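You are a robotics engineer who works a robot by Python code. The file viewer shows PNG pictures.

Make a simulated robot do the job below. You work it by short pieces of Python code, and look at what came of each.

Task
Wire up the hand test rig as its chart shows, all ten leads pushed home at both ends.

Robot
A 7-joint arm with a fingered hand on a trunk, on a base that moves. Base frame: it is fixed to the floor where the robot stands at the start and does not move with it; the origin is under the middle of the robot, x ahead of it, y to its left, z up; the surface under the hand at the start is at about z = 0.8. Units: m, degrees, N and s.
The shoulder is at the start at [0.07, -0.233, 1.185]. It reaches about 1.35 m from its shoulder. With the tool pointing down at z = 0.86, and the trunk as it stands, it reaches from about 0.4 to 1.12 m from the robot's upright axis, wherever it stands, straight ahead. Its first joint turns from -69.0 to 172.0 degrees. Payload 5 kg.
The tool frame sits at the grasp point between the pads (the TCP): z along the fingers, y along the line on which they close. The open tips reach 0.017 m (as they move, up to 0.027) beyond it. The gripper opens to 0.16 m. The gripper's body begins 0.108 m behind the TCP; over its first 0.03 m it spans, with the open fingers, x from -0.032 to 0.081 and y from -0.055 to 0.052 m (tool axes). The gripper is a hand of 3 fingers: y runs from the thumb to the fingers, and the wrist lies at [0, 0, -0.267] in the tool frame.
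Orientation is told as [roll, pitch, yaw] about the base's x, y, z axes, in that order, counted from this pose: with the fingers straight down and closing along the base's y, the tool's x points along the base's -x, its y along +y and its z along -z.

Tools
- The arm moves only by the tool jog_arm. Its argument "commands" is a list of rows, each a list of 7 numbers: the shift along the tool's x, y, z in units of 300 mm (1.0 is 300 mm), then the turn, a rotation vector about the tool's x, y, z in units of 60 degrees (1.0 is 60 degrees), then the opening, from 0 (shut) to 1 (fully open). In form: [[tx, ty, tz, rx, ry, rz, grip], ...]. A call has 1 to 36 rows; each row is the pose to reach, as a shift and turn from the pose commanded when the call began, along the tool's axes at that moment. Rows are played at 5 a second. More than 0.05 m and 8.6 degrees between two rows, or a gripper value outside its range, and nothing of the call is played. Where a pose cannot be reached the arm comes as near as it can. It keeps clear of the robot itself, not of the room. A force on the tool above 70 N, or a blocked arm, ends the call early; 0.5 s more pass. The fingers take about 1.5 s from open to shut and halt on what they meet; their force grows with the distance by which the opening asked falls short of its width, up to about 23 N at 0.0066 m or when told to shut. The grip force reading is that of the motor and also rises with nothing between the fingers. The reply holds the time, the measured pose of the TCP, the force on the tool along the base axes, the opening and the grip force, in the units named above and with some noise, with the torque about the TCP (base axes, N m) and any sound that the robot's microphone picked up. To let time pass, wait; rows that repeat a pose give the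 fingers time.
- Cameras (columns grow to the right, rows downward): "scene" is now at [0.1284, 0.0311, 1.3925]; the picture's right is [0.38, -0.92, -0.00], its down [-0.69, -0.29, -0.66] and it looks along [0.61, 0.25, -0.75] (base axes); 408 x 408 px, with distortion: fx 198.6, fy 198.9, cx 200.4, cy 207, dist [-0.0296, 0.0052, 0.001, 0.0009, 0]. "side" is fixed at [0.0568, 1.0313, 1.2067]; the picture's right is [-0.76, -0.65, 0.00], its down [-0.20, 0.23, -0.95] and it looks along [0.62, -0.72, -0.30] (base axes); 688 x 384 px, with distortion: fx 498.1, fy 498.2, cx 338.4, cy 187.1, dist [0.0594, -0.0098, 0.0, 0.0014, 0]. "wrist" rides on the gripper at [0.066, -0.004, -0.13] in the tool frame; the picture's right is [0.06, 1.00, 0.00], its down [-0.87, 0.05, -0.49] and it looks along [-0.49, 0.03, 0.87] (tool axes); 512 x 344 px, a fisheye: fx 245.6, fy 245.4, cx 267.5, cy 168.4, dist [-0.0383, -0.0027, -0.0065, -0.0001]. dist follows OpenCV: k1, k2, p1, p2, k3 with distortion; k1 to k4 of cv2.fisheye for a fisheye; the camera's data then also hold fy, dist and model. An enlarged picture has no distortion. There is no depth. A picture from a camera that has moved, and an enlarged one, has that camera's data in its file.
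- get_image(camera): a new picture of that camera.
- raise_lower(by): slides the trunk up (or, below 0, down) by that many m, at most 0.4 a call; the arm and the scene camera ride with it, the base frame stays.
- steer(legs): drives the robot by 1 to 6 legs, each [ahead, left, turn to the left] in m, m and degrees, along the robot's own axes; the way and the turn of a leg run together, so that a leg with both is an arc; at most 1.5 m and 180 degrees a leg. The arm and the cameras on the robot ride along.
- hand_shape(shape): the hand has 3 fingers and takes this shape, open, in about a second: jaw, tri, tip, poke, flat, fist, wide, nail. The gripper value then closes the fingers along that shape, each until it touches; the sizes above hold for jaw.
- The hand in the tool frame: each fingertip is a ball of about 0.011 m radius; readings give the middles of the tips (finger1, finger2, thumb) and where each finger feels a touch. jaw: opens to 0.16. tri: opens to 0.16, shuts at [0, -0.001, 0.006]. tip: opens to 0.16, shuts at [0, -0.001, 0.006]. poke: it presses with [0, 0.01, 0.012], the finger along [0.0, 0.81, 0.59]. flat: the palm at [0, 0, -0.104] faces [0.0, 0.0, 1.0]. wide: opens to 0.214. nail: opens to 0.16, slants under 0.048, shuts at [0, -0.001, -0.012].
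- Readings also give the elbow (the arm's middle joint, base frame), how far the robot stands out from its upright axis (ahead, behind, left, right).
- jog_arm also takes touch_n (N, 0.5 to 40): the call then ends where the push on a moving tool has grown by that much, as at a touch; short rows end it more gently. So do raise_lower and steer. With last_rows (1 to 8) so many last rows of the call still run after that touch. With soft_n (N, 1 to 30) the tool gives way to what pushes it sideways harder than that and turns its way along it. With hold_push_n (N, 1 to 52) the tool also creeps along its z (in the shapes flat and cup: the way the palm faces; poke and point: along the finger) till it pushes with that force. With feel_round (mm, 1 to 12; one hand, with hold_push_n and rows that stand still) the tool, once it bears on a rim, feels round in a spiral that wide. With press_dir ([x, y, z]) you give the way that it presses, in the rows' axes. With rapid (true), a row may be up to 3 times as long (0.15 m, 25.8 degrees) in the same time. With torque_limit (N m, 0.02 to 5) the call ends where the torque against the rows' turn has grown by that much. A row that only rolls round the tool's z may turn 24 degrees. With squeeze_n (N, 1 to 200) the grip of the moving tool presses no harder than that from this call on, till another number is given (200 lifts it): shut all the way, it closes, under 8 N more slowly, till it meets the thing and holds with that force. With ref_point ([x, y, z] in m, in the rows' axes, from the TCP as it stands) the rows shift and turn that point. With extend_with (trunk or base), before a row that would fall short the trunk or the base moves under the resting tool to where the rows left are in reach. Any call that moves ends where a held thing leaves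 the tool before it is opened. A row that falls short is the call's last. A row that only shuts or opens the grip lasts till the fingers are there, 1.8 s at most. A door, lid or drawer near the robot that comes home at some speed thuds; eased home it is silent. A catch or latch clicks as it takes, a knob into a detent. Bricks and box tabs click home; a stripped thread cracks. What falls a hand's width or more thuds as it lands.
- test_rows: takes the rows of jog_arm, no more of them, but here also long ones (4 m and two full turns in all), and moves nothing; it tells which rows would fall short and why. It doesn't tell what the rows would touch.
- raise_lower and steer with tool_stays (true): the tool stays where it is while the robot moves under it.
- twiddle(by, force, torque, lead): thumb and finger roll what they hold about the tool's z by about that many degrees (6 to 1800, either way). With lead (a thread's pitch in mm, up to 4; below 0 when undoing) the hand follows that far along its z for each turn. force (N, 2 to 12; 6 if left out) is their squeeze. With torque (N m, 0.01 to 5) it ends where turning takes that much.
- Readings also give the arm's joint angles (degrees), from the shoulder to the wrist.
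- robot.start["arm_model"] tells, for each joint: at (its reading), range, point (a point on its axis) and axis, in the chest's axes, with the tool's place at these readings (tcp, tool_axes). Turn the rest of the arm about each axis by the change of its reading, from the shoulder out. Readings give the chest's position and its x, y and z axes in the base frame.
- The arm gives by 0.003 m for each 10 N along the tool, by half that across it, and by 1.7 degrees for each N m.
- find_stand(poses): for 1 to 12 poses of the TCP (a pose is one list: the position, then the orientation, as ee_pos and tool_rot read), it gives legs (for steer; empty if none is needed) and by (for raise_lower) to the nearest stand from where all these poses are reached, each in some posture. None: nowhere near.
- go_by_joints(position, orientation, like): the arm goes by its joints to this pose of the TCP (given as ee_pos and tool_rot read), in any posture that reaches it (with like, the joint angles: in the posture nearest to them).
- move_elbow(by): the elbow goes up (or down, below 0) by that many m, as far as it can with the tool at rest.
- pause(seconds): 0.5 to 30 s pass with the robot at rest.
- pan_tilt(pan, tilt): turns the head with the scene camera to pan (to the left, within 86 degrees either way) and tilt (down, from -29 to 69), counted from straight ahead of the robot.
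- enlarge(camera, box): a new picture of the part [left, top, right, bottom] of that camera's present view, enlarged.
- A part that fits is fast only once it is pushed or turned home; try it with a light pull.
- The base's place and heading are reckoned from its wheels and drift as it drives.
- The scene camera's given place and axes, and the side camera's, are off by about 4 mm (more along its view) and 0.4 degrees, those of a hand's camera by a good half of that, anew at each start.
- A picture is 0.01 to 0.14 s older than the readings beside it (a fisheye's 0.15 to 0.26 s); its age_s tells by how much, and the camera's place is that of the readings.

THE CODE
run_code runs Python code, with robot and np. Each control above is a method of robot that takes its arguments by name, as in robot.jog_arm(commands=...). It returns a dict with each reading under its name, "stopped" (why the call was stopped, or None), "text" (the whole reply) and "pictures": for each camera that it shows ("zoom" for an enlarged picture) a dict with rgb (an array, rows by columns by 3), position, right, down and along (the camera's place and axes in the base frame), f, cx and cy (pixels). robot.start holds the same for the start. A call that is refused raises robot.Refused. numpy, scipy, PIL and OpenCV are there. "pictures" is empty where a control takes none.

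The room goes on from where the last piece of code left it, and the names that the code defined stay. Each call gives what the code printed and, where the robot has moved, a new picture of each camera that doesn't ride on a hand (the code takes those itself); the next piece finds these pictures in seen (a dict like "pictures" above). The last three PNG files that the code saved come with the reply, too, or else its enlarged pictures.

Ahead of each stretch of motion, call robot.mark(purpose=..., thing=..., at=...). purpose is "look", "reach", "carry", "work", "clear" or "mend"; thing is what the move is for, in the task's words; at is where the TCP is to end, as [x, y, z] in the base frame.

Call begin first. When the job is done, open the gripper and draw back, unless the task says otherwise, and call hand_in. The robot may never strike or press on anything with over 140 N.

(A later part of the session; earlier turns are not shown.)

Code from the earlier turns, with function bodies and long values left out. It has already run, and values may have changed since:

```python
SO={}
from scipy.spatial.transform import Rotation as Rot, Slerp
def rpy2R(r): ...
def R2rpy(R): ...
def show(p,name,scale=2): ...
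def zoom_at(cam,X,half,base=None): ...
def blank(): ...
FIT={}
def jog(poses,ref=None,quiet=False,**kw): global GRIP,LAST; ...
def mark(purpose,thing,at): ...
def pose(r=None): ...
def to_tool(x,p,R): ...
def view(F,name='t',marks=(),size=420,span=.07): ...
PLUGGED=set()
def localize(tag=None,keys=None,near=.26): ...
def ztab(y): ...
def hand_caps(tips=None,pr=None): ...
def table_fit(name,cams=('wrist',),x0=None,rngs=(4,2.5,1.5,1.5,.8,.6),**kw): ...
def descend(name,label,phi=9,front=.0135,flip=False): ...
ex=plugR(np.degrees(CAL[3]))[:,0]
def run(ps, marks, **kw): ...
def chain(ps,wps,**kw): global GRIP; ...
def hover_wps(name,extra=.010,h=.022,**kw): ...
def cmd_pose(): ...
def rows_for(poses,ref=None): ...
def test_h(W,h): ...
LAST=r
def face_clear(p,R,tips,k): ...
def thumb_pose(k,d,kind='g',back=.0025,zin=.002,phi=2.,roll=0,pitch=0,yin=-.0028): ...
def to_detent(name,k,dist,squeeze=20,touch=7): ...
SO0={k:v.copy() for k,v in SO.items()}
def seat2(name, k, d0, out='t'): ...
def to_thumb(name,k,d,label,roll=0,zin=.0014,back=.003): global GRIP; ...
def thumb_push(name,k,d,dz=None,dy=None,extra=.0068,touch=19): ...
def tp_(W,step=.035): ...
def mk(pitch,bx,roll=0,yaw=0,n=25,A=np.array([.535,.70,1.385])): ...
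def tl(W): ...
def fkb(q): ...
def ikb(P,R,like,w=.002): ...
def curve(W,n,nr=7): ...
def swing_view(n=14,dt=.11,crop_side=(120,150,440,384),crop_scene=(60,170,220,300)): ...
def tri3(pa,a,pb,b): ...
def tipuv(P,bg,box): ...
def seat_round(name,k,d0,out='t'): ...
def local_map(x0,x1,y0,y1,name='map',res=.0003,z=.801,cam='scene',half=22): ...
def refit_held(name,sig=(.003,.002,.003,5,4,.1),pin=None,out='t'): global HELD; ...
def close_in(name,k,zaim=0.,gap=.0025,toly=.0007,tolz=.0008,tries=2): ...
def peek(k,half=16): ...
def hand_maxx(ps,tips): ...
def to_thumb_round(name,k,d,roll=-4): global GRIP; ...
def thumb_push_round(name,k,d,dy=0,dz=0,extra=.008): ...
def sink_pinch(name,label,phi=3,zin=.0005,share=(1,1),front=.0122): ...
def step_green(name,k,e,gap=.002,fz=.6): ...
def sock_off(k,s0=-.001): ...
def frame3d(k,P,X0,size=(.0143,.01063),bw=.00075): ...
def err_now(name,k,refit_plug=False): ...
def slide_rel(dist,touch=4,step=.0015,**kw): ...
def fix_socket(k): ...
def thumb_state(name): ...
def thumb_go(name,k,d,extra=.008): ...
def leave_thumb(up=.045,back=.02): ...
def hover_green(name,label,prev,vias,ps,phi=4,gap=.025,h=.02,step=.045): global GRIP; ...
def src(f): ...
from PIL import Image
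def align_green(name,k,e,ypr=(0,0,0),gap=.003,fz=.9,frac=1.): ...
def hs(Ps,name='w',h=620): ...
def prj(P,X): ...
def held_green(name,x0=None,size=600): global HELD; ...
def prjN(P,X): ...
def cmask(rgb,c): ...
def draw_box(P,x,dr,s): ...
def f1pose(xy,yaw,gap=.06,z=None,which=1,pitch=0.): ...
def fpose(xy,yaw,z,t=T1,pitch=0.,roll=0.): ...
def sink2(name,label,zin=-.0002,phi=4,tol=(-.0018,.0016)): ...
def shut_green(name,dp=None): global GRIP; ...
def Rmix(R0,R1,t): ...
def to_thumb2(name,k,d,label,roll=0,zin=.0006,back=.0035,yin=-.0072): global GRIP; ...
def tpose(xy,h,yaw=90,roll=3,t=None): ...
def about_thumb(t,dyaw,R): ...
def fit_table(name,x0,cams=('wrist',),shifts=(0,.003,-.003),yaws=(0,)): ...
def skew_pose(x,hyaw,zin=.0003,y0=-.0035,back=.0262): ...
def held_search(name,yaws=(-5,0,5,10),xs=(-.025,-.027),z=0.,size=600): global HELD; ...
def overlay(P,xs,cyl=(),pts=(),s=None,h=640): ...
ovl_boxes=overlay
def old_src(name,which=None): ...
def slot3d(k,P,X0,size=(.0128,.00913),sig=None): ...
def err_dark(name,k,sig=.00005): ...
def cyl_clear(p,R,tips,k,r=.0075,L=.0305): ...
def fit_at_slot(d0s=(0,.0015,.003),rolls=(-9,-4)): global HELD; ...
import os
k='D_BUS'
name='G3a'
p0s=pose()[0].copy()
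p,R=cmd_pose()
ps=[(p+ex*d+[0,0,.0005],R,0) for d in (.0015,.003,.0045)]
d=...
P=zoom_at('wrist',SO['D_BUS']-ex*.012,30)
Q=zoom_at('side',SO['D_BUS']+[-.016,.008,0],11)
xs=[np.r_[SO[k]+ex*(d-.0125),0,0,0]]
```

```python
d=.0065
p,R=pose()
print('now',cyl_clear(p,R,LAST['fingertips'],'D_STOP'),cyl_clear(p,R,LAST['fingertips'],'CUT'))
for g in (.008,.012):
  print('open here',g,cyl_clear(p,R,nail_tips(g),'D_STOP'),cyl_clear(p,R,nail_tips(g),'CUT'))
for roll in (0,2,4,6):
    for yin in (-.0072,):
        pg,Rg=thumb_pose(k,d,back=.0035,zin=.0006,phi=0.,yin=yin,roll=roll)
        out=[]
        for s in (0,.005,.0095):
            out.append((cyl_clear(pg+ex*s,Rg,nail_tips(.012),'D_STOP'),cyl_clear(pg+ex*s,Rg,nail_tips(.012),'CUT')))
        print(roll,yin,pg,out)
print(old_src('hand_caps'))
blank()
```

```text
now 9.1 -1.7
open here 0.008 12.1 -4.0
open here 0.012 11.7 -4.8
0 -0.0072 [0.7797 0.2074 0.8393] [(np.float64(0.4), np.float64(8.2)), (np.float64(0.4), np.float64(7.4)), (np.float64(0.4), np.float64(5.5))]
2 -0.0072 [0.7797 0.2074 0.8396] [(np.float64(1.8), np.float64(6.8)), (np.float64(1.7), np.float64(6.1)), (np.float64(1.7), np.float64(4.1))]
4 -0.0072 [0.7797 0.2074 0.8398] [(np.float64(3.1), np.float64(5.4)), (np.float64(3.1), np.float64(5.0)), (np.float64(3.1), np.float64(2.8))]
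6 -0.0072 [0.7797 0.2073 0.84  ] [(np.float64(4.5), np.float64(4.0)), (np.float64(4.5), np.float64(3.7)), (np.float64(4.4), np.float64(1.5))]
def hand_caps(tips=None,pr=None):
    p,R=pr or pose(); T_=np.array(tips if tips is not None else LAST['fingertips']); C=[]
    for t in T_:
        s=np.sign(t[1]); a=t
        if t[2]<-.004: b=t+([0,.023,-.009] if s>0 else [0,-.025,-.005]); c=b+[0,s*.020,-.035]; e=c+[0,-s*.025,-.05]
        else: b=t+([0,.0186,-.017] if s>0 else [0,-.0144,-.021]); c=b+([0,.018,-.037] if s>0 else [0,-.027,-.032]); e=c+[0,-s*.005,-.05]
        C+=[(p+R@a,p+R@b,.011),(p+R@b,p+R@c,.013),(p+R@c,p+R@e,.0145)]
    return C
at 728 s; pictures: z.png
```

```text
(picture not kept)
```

```python
p,R=pose(); c=SO[k]-ex*.02
pg,Rg=thumb_pose(k,d,back=.0035,zin=.0006,phi=0.,yin=-.0072,roll=3)
def rolled(dr,dp):
    Q=Rot.from_rotvec(ex*np.radians(dr)).as_matrix(); return c+Q@(p-c)+dp, Q@R
g=.012/.16
a1=rolled(-2,np.array([-.0015,.002,0])); a2=rolled(-4,np.array([-.0025,.004,0]))
m=np.r_[pg[0],a2[0][1]+.0005,a2[0][2]+.0005]
ps=[(*a1,g*.6),(*a2,g),((a2[0]+m)/2,Rmix(a2[1],Rg,.45),g),(m,Rmix(a2[1],Rg,.9),g),(pg,Rg,g),(pg,Rg,g)]
for q,Q,gg in ps:
    print(q,R2rpy(Q),cyl_clear(q,Q,nail_tips(gg*.16),'D_STOP'),cyl_clear(q,Q,nail_tips(gg*.16),'CUT'), 'plug rear in tool',Q.T@(SO[k]+ex*(d-.0125-.0294)-q)*1e3)
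blank()
```

```text
[0.7943 0.1992 0.8419] [ 6.0579 -6.3404  5.6105] 10.1 -1.3 plug rear in tool [4.2837 1.1241 2.8343]
[0.7933 0.2014 0.842 ] [ 4.055  -6.1505  5.8284] 8.1 0.1 plug rear in tool [ 3.5041 -0.9741  2.8404]
[0.7865 0.2016 0.8422] [ 3.6535 -3.3703  3.3382] 7.4 2.5 plug rear in tool [-3.4308 -1.7876  3.6125]
[0.7797 0.2019 0.8425] [ 3.1322 -0.6101  0.8327] 6.7 5.3 plug rear in tool [-10.4691  -1.9509   3.7716]
[0.7797 0.2074 0.8397] [ 3.     -0.      0.2727] 2.5 6.1 plug rear in tool [-10.5  -7.2   0.6]
[0.7797 0.2074 0.8397] [ 3.     -0.      0.2727] 2.5 6.1 plug rear in tool [-10.5  -7.2   0.6]
at 728 s; pictures: z.png
```

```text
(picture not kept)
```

```python
mark('work','green lead 4, second plug',pg+ex*.012)
r=jog(ps); GRIP=g
d=seat2(name,k,.0065); print(np.array(thumb_state(name))*1e3)
P=zoom_at('wrist',SO['D_BUS']-ex*.02,45); Q=zoom_at('side',SO['D_BUS']+[-.022,.008,0],14)
xs=[np.r_[SO[k]+ex*(d-.0125),0,0,0]]
Image.fromarray(np.hstack([ovl_boxes(P,xs,h=500),ovl_boxes(Q,xs,h=500)])).save('w.png')
```

```text
ee_pos: [0.7801, 0.2078, 0.8408] | tool_rot: [3.0, -0.3, 0.4] | ft_force: [-0.3, 0.6, 0.0] | torque: [-0.06, -0.02, -0.02] | finger_gap: 0.0114 | grasp_force: 0.1 | fingertips: [[0.0153, 0.0161, -0.0129], [-0.0135, 0.0165, -0.0112], [0.0006, -0.0182, -0.0128]] | joint angles: [74.9, 42.6, -99.7, 88.7, -67.3, -9.0, 44.5] | joints allow a turn about the tool's z of: [130.0, -230.0]
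depth 6.1 in tool [-38.789   -6.1316   1.3621] ypr [-4.1284  1.7755  0.1729] rms 0.23 [(0, 0, 80)]
[2.9946 2.2958 6.3921]
at 729 s; pictures: scene, side, t.png, w.png
```

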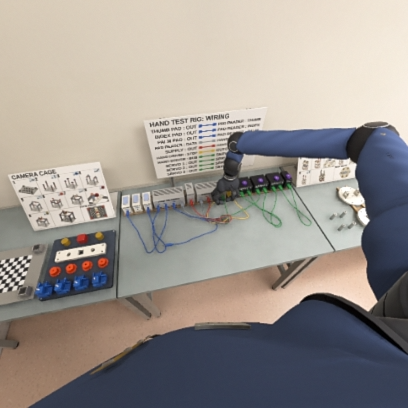

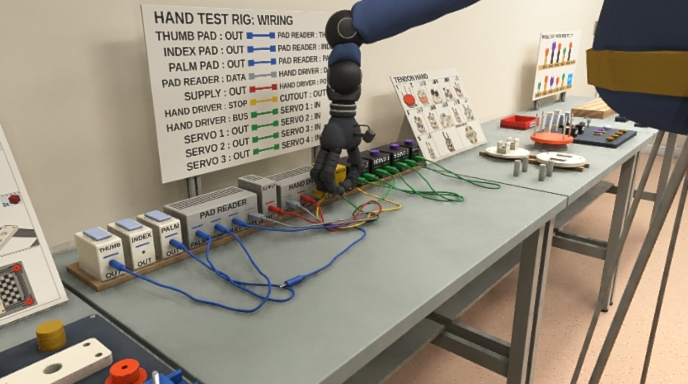

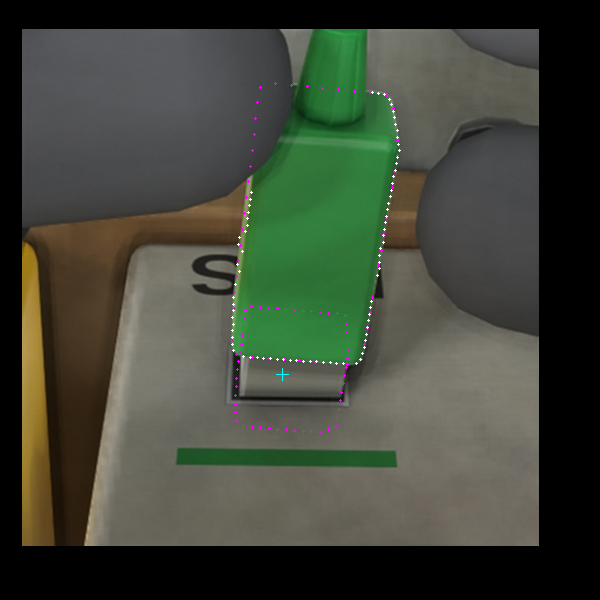

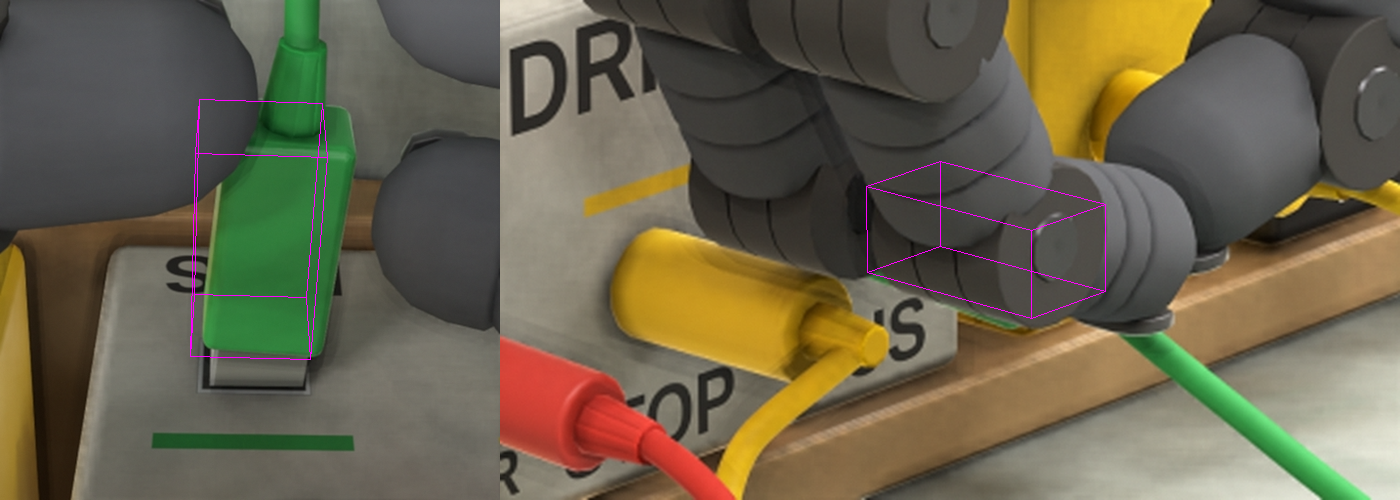

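```python
p,R=pose(); off=np.array([0,.0016,-.001]); tot=.003+.0125-d+.009
print([ (cyl_clear(p+off+ex*s,R,LAST['fingertips'],'D_STOP'),cyl_clear(p+off+ex*s,R,LAST['fingertips'],'CUT')) for s in (0,.005,.01)], face_clear(p+off+ex*.0095,R,LAST['fingertips'],k))
n=8; ps=[(p+off+ex*.001,R,GRIP)]+[(p+ex*(.001+(tot-.001)*(i+1)/n)+off,R,GRIP) for i in range(n)]; ps.append(ps[-1])
r=jog(ps,touch_n=20); print('snap' in r['text'])
P=zoom_at('wrist',SO['D_BUS']-ex*.015,40); show(P,'w',1)
```

```text
[(np.float64(0.4), np.float64(7.0)), (np.float64(0.4), np.float64(6.3)), (np.float64(0.3), np.float64(4.2))] 9.5
  ee_pos: [0.7892, 0.2087, 0.8388] | tool_rot: [3.1, 0.1, 0.0] | ft_force: [-4.2, -2.4, 0.4] | torque: [0.0, -0.03, -0.08] | finger_gap: 0.0122 | grasp_force: 0.1 | fingertips: [[0.0153, 0.0161, -0.0129], [-0.0155, 0.0157, -0.0118], [0.0006, -0.0182, -0.0128]] | touch: [-, -, [-0.0064, -0.0111, -0.0059]] | joint angles: [74.7, 41.8, -99.3, 86.8, -67.6, -8.4, 44.2] | joints allow a turn about the tool's z of: [130.0, -230.0] | heard: snap | stopped in row 10: the force on the tool changed by as much as was asked; the commanded pose now lies on the row's line, as far along as the tool got
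True
at 732 s; pictures: scene, side, w.png
```

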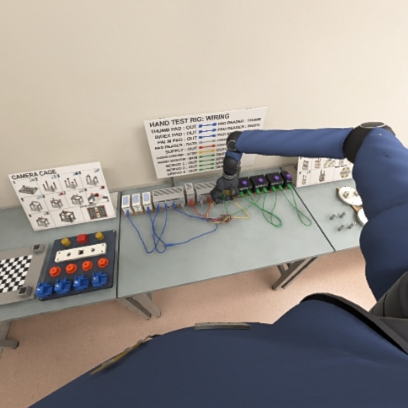

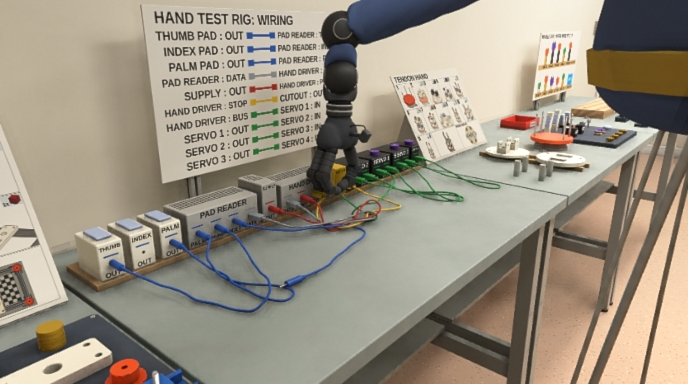

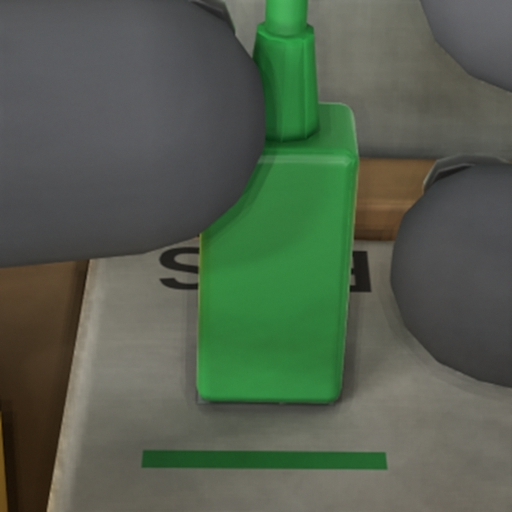

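```python
PLUGGED.add('D_BUS'); SO['D_BUS']=SO0['D_BUS'].copy(); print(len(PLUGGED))
print(old_src('local_map'))
M=local_map(.54,.86,.16,.78,'map',res=.0006)
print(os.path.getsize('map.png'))
Q=zoom_at('side',[.62,.54,.805],40); show(Q,'s',1)
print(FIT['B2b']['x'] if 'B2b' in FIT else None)
```

```text
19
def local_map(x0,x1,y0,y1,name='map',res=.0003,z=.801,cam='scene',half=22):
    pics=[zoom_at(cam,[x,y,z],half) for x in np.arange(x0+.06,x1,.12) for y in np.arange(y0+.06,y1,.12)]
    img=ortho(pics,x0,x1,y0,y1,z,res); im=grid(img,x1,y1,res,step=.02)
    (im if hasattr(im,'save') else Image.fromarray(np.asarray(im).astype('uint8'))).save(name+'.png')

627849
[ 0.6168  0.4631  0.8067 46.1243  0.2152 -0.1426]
at 732 s; pictures: map.png, s.png
```

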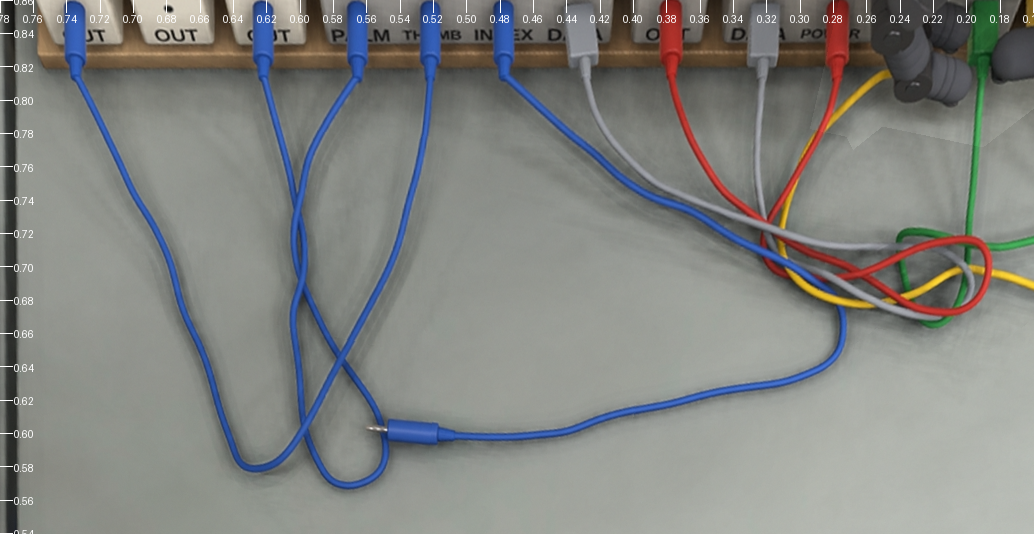

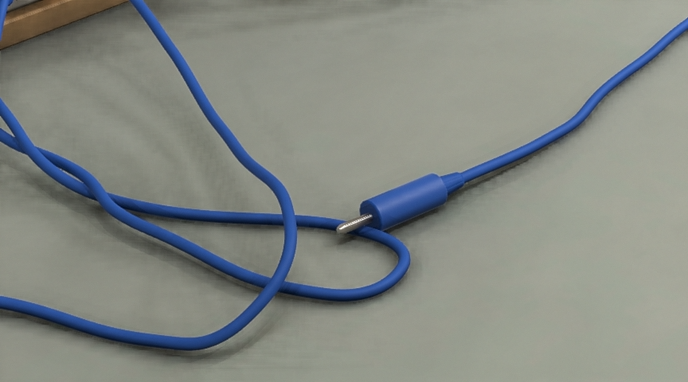

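```python
A=zoom_at('scene',[.695,.28,.805],18); B=zoom_at('side',[.69,.27,.81],24)
show(A,'a',2); show(B,'b',1.6)
local_map(.56,.86,-.06,.42,'map',res=.0005)
```

```text
at 732 s; pictures: a.png, b.png, map.png
```

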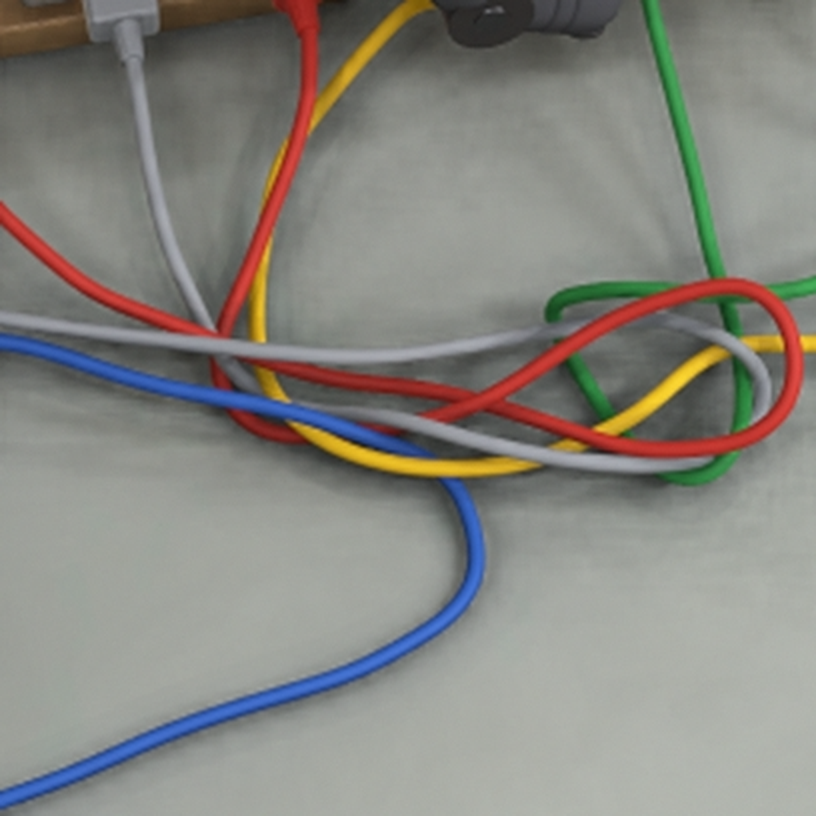

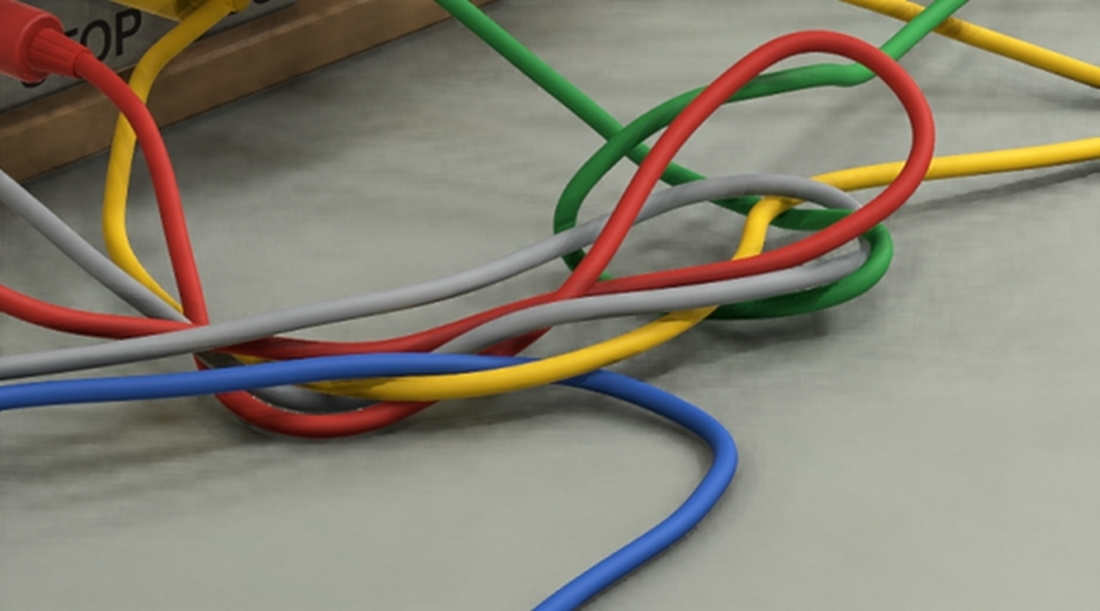

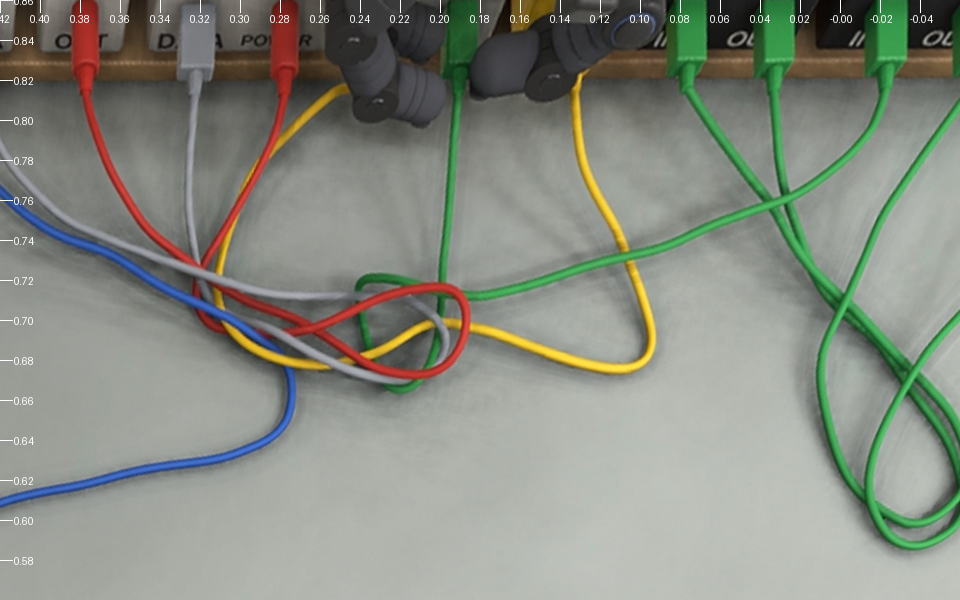

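```python
for n in ['hover_wps','descend','shut2','leave_thumb','chain','plan','to_socket','close_in','refit_held','table_fit','fit_table','press','seat_round','peek','tip_err','ins_pose','to_thumb_round','thumb_push_round','release','tcp_for']:
    try: print(old_src(n))
    except Exception as e: print(n,'ERR',e)
F=table_fit('B2b',cams=('scene','side'),x0=np.r_[.602,.546,ztab(.54)+.006,87,0,0]); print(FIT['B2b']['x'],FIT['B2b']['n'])
```

```text
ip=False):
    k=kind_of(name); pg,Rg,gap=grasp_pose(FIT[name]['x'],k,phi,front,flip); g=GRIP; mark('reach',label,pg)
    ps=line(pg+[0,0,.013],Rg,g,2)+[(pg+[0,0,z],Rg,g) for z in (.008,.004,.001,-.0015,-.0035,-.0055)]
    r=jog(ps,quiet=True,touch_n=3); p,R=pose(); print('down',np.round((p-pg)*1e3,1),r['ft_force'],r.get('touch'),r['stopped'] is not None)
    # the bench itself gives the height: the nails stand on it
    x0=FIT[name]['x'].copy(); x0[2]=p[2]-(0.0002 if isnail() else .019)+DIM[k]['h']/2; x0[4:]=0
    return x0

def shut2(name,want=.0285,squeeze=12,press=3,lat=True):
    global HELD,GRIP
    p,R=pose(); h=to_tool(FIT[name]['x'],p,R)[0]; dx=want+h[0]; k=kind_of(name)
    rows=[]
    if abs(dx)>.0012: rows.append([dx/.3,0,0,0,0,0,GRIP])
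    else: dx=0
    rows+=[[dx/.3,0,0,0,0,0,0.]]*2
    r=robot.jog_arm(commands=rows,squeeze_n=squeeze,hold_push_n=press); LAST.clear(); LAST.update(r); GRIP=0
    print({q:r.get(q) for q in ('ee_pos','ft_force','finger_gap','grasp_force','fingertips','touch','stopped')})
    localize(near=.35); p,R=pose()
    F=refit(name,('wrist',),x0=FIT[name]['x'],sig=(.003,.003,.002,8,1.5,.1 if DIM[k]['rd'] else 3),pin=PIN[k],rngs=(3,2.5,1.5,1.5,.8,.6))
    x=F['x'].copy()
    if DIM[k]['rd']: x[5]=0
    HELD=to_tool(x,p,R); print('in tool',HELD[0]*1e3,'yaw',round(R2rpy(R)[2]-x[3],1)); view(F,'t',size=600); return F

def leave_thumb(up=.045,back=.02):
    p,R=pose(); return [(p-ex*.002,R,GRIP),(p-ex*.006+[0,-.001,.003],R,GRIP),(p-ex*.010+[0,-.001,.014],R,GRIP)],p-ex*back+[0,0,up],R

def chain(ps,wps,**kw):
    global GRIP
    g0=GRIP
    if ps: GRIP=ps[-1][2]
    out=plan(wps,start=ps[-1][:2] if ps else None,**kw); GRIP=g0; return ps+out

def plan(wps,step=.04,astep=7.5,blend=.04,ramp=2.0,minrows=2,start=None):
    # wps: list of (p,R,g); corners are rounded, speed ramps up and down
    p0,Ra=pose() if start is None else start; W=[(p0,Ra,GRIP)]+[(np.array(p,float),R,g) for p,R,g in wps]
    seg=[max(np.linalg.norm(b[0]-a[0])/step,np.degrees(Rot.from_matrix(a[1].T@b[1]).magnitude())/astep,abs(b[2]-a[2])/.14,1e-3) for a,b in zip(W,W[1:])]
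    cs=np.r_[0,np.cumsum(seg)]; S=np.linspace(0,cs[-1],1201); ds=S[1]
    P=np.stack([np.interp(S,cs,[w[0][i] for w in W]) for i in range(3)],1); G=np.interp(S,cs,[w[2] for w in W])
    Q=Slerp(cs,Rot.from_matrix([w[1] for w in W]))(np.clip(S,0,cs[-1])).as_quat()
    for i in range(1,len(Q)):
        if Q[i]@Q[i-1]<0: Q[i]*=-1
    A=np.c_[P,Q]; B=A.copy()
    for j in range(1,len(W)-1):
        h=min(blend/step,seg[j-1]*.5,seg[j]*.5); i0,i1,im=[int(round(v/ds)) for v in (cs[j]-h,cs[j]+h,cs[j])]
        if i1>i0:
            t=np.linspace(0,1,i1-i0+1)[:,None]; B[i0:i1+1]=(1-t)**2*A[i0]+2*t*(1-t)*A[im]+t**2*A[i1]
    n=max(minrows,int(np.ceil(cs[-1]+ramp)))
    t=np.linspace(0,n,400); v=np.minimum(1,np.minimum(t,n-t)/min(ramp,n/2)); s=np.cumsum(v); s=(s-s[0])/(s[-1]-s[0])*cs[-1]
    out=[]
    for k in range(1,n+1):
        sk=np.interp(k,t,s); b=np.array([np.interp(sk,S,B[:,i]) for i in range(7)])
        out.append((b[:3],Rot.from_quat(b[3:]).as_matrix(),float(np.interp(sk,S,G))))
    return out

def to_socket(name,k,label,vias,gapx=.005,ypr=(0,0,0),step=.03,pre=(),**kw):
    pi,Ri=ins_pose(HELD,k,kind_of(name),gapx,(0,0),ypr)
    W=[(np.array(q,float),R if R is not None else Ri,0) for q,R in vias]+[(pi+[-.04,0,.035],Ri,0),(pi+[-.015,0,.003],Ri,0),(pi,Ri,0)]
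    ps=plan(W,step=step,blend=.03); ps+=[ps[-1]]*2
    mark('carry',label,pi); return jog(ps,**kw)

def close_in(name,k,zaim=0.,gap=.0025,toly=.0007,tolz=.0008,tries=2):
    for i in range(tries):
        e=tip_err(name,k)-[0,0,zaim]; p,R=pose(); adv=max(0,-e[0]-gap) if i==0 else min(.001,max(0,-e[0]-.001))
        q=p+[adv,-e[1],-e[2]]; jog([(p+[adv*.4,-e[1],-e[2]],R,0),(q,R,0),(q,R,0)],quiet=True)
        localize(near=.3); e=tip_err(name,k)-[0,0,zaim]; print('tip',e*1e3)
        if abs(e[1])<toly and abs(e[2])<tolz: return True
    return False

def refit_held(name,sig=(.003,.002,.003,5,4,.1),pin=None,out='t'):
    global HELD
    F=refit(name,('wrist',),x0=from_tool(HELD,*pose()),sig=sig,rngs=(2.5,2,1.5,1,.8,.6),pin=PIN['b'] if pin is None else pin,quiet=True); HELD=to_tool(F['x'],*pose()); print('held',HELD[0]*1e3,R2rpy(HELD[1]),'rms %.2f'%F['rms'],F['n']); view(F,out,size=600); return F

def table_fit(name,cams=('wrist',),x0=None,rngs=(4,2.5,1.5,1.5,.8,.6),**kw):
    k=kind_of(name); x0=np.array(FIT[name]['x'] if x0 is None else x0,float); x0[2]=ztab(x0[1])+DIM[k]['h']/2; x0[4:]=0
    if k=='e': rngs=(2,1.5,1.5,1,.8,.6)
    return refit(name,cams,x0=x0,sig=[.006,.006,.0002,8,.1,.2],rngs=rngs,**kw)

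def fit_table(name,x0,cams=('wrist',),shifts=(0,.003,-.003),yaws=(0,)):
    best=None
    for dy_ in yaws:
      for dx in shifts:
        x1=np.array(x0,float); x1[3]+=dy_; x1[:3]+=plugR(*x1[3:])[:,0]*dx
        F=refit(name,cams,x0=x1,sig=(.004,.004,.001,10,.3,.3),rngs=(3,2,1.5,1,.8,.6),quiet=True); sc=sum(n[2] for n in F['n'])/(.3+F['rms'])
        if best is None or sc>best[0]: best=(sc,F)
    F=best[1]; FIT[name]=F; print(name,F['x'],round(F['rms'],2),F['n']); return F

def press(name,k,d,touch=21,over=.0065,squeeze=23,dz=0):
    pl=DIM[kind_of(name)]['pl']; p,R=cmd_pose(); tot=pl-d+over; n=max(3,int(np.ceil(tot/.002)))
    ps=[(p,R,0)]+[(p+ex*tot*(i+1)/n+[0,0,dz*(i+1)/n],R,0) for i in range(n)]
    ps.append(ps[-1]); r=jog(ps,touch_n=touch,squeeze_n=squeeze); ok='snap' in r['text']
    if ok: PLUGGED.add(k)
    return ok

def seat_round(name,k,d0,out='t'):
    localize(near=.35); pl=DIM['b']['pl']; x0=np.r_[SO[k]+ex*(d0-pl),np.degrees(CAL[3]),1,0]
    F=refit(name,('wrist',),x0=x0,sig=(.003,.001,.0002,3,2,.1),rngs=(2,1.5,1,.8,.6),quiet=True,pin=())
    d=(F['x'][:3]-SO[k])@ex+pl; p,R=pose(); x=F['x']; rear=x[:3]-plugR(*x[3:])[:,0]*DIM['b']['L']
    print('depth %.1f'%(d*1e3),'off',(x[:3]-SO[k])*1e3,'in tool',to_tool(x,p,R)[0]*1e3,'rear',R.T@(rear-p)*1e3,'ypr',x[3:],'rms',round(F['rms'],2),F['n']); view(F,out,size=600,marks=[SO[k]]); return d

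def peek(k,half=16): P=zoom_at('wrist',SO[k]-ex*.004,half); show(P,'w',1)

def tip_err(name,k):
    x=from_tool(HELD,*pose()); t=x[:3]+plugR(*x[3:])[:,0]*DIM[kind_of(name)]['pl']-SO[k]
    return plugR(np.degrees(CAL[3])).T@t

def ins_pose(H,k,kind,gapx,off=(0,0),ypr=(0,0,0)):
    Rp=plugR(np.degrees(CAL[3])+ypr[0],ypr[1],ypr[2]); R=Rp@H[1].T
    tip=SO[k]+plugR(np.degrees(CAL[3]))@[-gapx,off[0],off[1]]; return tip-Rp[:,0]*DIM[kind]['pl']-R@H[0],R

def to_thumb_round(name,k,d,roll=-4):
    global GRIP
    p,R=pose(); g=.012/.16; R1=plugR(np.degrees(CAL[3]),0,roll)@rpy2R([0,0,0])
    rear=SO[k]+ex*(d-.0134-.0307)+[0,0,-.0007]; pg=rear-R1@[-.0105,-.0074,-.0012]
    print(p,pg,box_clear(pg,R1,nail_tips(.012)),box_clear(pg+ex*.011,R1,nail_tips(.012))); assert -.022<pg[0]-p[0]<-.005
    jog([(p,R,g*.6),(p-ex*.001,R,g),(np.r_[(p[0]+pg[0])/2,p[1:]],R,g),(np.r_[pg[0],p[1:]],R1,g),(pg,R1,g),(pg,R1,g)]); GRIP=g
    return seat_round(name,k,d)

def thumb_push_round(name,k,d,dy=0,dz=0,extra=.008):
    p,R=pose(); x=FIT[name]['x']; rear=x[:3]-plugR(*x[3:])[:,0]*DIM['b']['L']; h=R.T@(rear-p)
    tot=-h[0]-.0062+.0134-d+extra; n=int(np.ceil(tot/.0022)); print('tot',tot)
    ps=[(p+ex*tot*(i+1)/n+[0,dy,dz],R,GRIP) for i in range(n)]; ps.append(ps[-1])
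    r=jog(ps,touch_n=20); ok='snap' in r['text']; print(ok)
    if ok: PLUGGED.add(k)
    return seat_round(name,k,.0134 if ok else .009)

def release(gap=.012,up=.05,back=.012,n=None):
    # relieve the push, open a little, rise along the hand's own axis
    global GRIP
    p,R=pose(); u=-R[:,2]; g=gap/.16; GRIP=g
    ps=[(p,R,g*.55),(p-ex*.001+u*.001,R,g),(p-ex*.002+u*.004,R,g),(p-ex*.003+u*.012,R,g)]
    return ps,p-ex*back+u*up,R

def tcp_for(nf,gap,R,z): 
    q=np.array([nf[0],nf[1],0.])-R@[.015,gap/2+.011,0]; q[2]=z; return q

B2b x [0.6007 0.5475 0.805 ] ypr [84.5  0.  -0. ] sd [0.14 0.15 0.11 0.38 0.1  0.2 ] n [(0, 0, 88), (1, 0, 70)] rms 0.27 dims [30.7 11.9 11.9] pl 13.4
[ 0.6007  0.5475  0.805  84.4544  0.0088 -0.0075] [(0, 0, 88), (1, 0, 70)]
at 732 s; pictures: 7108_zoom.png, 7110_zoom.png
```

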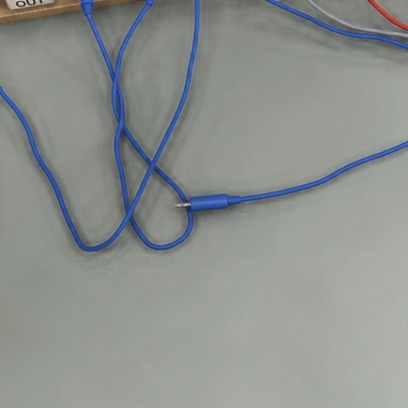

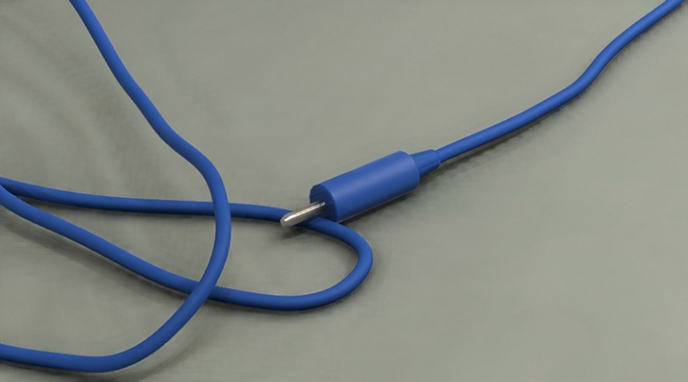

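```python
print(old_src('hover_wps')); print(old_src('test_long'))
ps0,p1,R1=leave_thumb(up=.055,back=.025)
W,pg=hover_wps('B2b',phi=6.5,front=.0125)
print([(w[0],R2rpy(w[1]),w[2]) for w in W],pg)
Wall=[(p1,R1,GRIP),(np.array([.70,.33,.915]),Rmix(R1,W[0][1],.45),W[0][2])]+W
ps=chain(ps0,Wall,step=.04,blend=.04,astep=8.3); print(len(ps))
print(robot.test_rows(commands=rows_for(ps,pose())[:36])['text'])
blank()
```

```text
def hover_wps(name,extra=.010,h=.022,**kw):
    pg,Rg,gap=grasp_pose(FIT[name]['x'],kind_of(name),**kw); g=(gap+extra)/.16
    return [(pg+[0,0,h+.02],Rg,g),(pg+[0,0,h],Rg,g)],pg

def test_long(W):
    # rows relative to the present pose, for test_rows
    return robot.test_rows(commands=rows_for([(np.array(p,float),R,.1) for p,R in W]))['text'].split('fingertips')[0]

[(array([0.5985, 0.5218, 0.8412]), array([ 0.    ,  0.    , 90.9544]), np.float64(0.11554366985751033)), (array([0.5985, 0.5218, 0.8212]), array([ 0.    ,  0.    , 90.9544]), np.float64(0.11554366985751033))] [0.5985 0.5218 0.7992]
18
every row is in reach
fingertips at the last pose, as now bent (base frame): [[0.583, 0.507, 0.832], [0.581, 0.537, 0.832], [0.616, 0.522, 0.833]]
at 732 s; pictures: scene, side, z.png
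```

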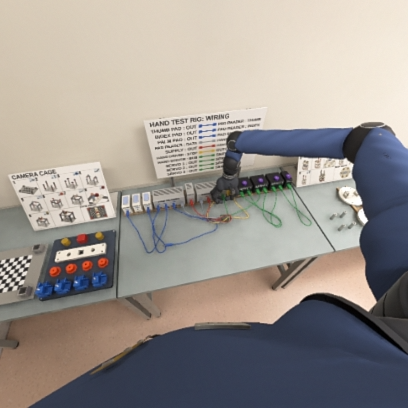

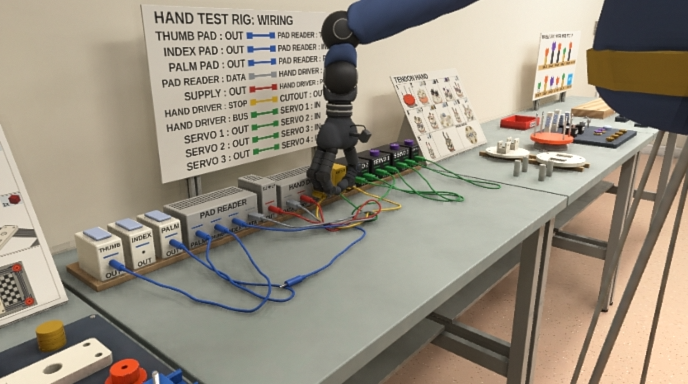

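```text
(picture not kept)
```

```python
for q,Q,gg in ps[:9]:
    C=hand_caps(nail_tips(gg*.16),(q,Q)); print(q,round(max(max(a[0],b[0])+r_ for a,b,r_ in C),3),round(min(min(a[2],b[2])-r_ for a,b,r_ in C),3))
r=run(ps,{0:('clear','green lead 4, second plug',p1),5:('reach','blue lead 1, second plug',pg)})
localize(near=.35)
F=table_fit('B2b',cams=('wrist',)); view(F,'t',size=600)
```

```text
[0.7882 0.2083 0.8379] 0.818 0.84
[0.7842 0.2073 0.8409] 0.814 0.843
[0.7802 0.2073 0.8519] 0.81 0.854
[0.7768 0.2075 0.8613] 0.806 0.863
[0.7668 0.2102 0.8858] 0.796 0.887
[0.7539 0.2294 0.8967] 0.779 0.898
[0.7411 0.2532 0.9011] 0.773 0.903
[0.7283 0.2771 0.9054] 0.769 0.907
[0.7156 0.3009 0.9097] 0.765 0.911
at [0.5971, 0.5203, 0.8224] [0.0, 0.2, 91.0] [1.1, 0.1, -0.2] [78.1, 16.8, -112.7, 104.0, -67.4, -17.5, -4.8] [[0.0152, 0.0202, -0.0126], [-0.0151, 0.0193, -0.0108], [0.0005, -0.0216, -0.013]]
loc ['IX'] [-0.2  1.2  3.1] [ 0.19 -0.12  0.1 ] res 0.07
B2b x [0.6022 0.5479 0.805 ] ypr [84.7 -0.  -0. ] sd [0.05 0.11 0.17 0.14 0.1  0.2 ] n [(0, 0, 89)] rms 0.13 dims [30.7 11.9 11.9] pl 13.4
at 736 s; pictures: scene, side, t.png
```

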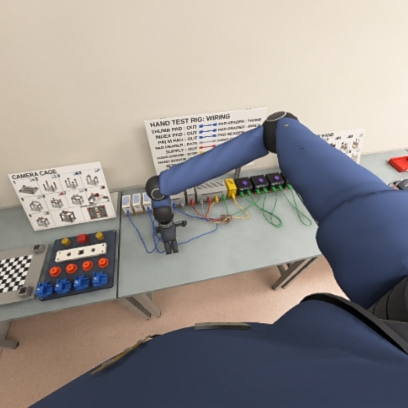

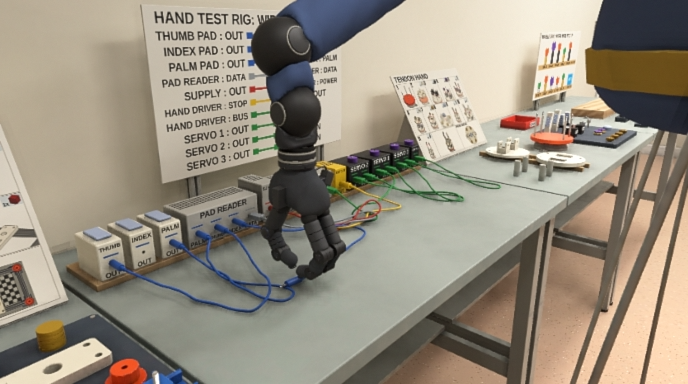

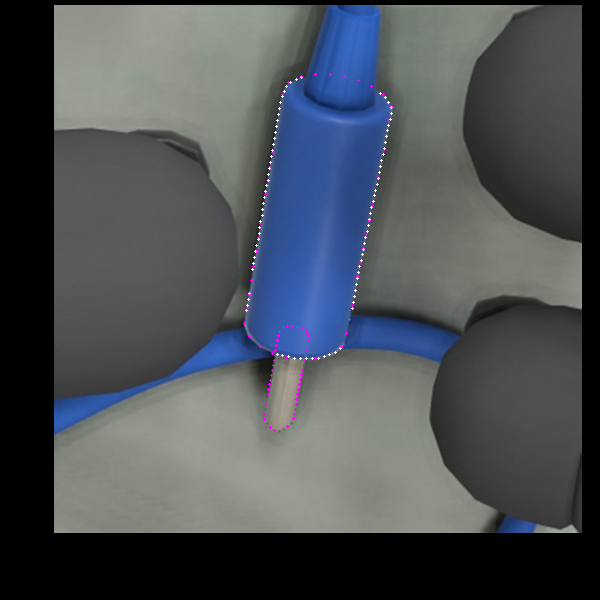

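```python
x0=descend('B2b','blue lead 1, second plug',phi=6.5,front=.0125)
localize(near=.35); F=table_fit('B2b',cams=('wrist',),x0=x0); print(to_tool(F['x'],*pose())[0]*1e3, pose()[0]); view(F,'t',size=600)
```

```text
down [ 1.6  0.1 -0.9] [0.2, -0.4, 0.2] None True
loc ['IX'] [-0.8  0.7 -0.2] [0.01 0.04 0.12] res 0.04
B2b x [0.5999 0.548  0.8051] ypr [95.4 -0.  -0. ] sd [0.06 0.12 0.17 0.18 0.1  0.2 ] n [(0, 0, 65)] rms 0.24 dims [30.7 11.9 11.9] pl 13.4
[-24.942    0.2807  -7.0524] [0.6007 0.523  0.7982]
at 738 s; pictures: scene, side, t.png
```

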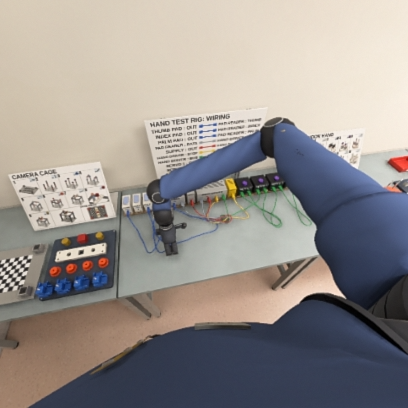

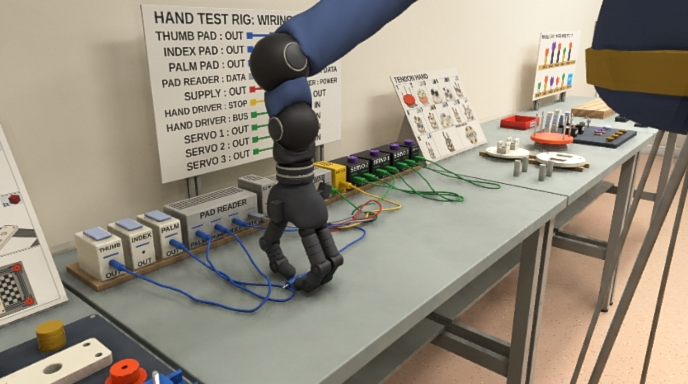

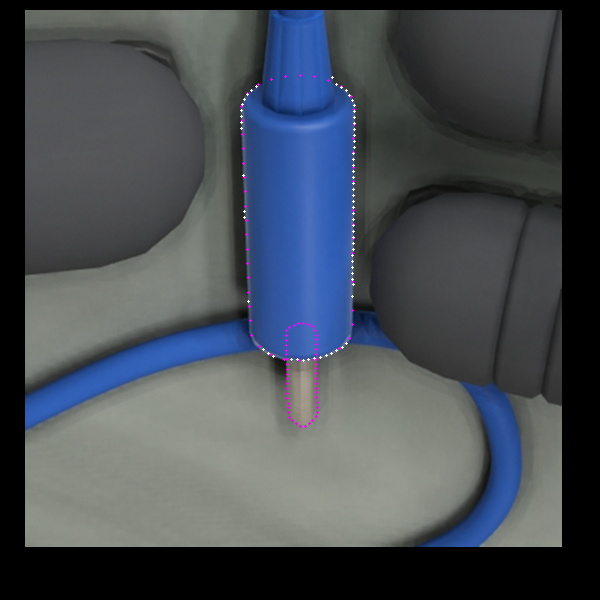

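```python
F=shut2('B2b',want=.0265,squeeze=12)
Q=zoom_at('side',pose()[0]+[0,.01,.006],16); show(Q,'s',1)
```

```text
{'ee_pos': [0.601, 0.5205, 0.7985], 'ft_force': [0.0, 0.4, 0.9], 'finger_gap': 0.0055, 'grasp_force': 11.5, 'fingertips': [[0.0149, 0.0105, -0.0122], [-0.0153, 0.0126, -0.0124], [0.0003, -0.0153, -0.0139]], 'touch': [[0.013, 0.0034, -0.0085], [-0.0145, 0.0055, -0.0089], [-0.0014, -0.0062, -0.0108]], 'stopped': None}
loc ['IX'] [-1.2  1.3  0.1] [0.04 0.02 0.2 ] res 0.05
B2b x [0.6033 0.5485 0.805 ] ypr [87.8 -0.7 -0. ] sd [0.04 0.47 0.58 0.15 0.57 0.1 ] n [(0, 0, 26), (0, 1, 34)] rms 0.13 dims [30.7 11.9 11.9] pl 13.4
in tool [-26.3995  -4.1354  -7.509 ] yaw 3.5
at 740 s; pictures: scene, side, t.png, s.png
```

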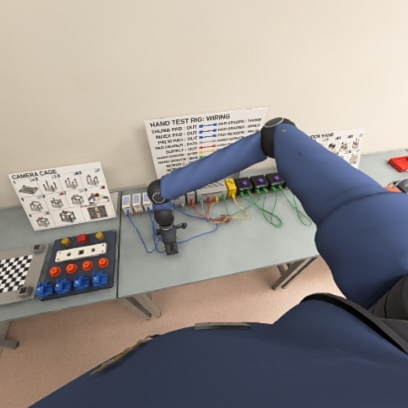

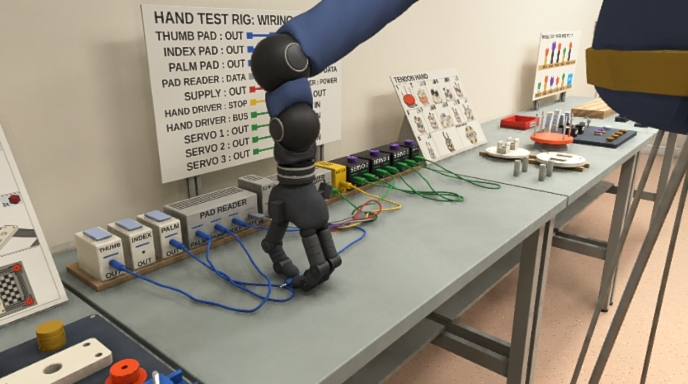

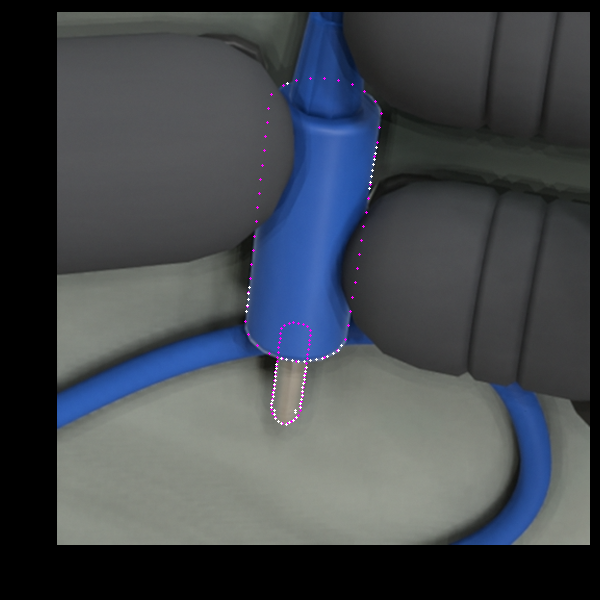

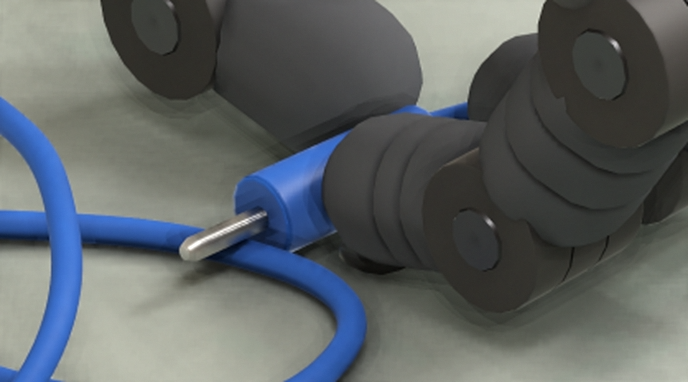

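```python
p,R=pose()
ps0=[(p+[0,0,z],R,0) for z in (.004,.011,.019)]
q1=np.array([.675,.635,.858]); R1=rpy2R([0,0,82])
ps=chain(ps0,[(p+[.004,.004,.04],R,0),(q1,R1,0)],step=.02,blend=.02); ps.append(ps[-1])
mark('carry','blue lead 1, second plug',SO['IX']-ex*.045)
r=jog(ps,squeeze_n=13)
localize(near=.3); refit_held('B2b')
local_map(.56,.86,.10,.78,'map',res=.0007)
```

```text
ee_pos: [0.6761, 0.6323, 0.8566] | tool_rot: [0.1, 0.1, 82.0] | ft_force: [-0.3, -0.8, -0.2] | torque: [0.01, 0.01, -0.03] | finger_gap: 0.0028 | grasp_force: 13.6 | fingertips: [[0.0144, 0.01, -0.0126], [-0.0152, 0.0116, -0.0113], [-0.0006, -0.0131, -0.0138]] | touch: [[0.0114, 0.0023, -0.0081], [-0.0151, 0.0037, -0.0091], [-0.0009, -0.0055, -0.0098]] | joint angles: [79.1, 6.2, -107.5, 88.6, -71.2, -10.6, 0.7] | joints allow a turn about the tool's z of: [170.0, -190.0]
no sockets seen
held [-27.1963  -4.7335  -6.3161] [ 0.0897 -1.5047  5.2944] rms 0.24 [(0, 0, 36), (0, 1, 36)]
at 743 s; pictures: scene, side, t.png, map.png
```

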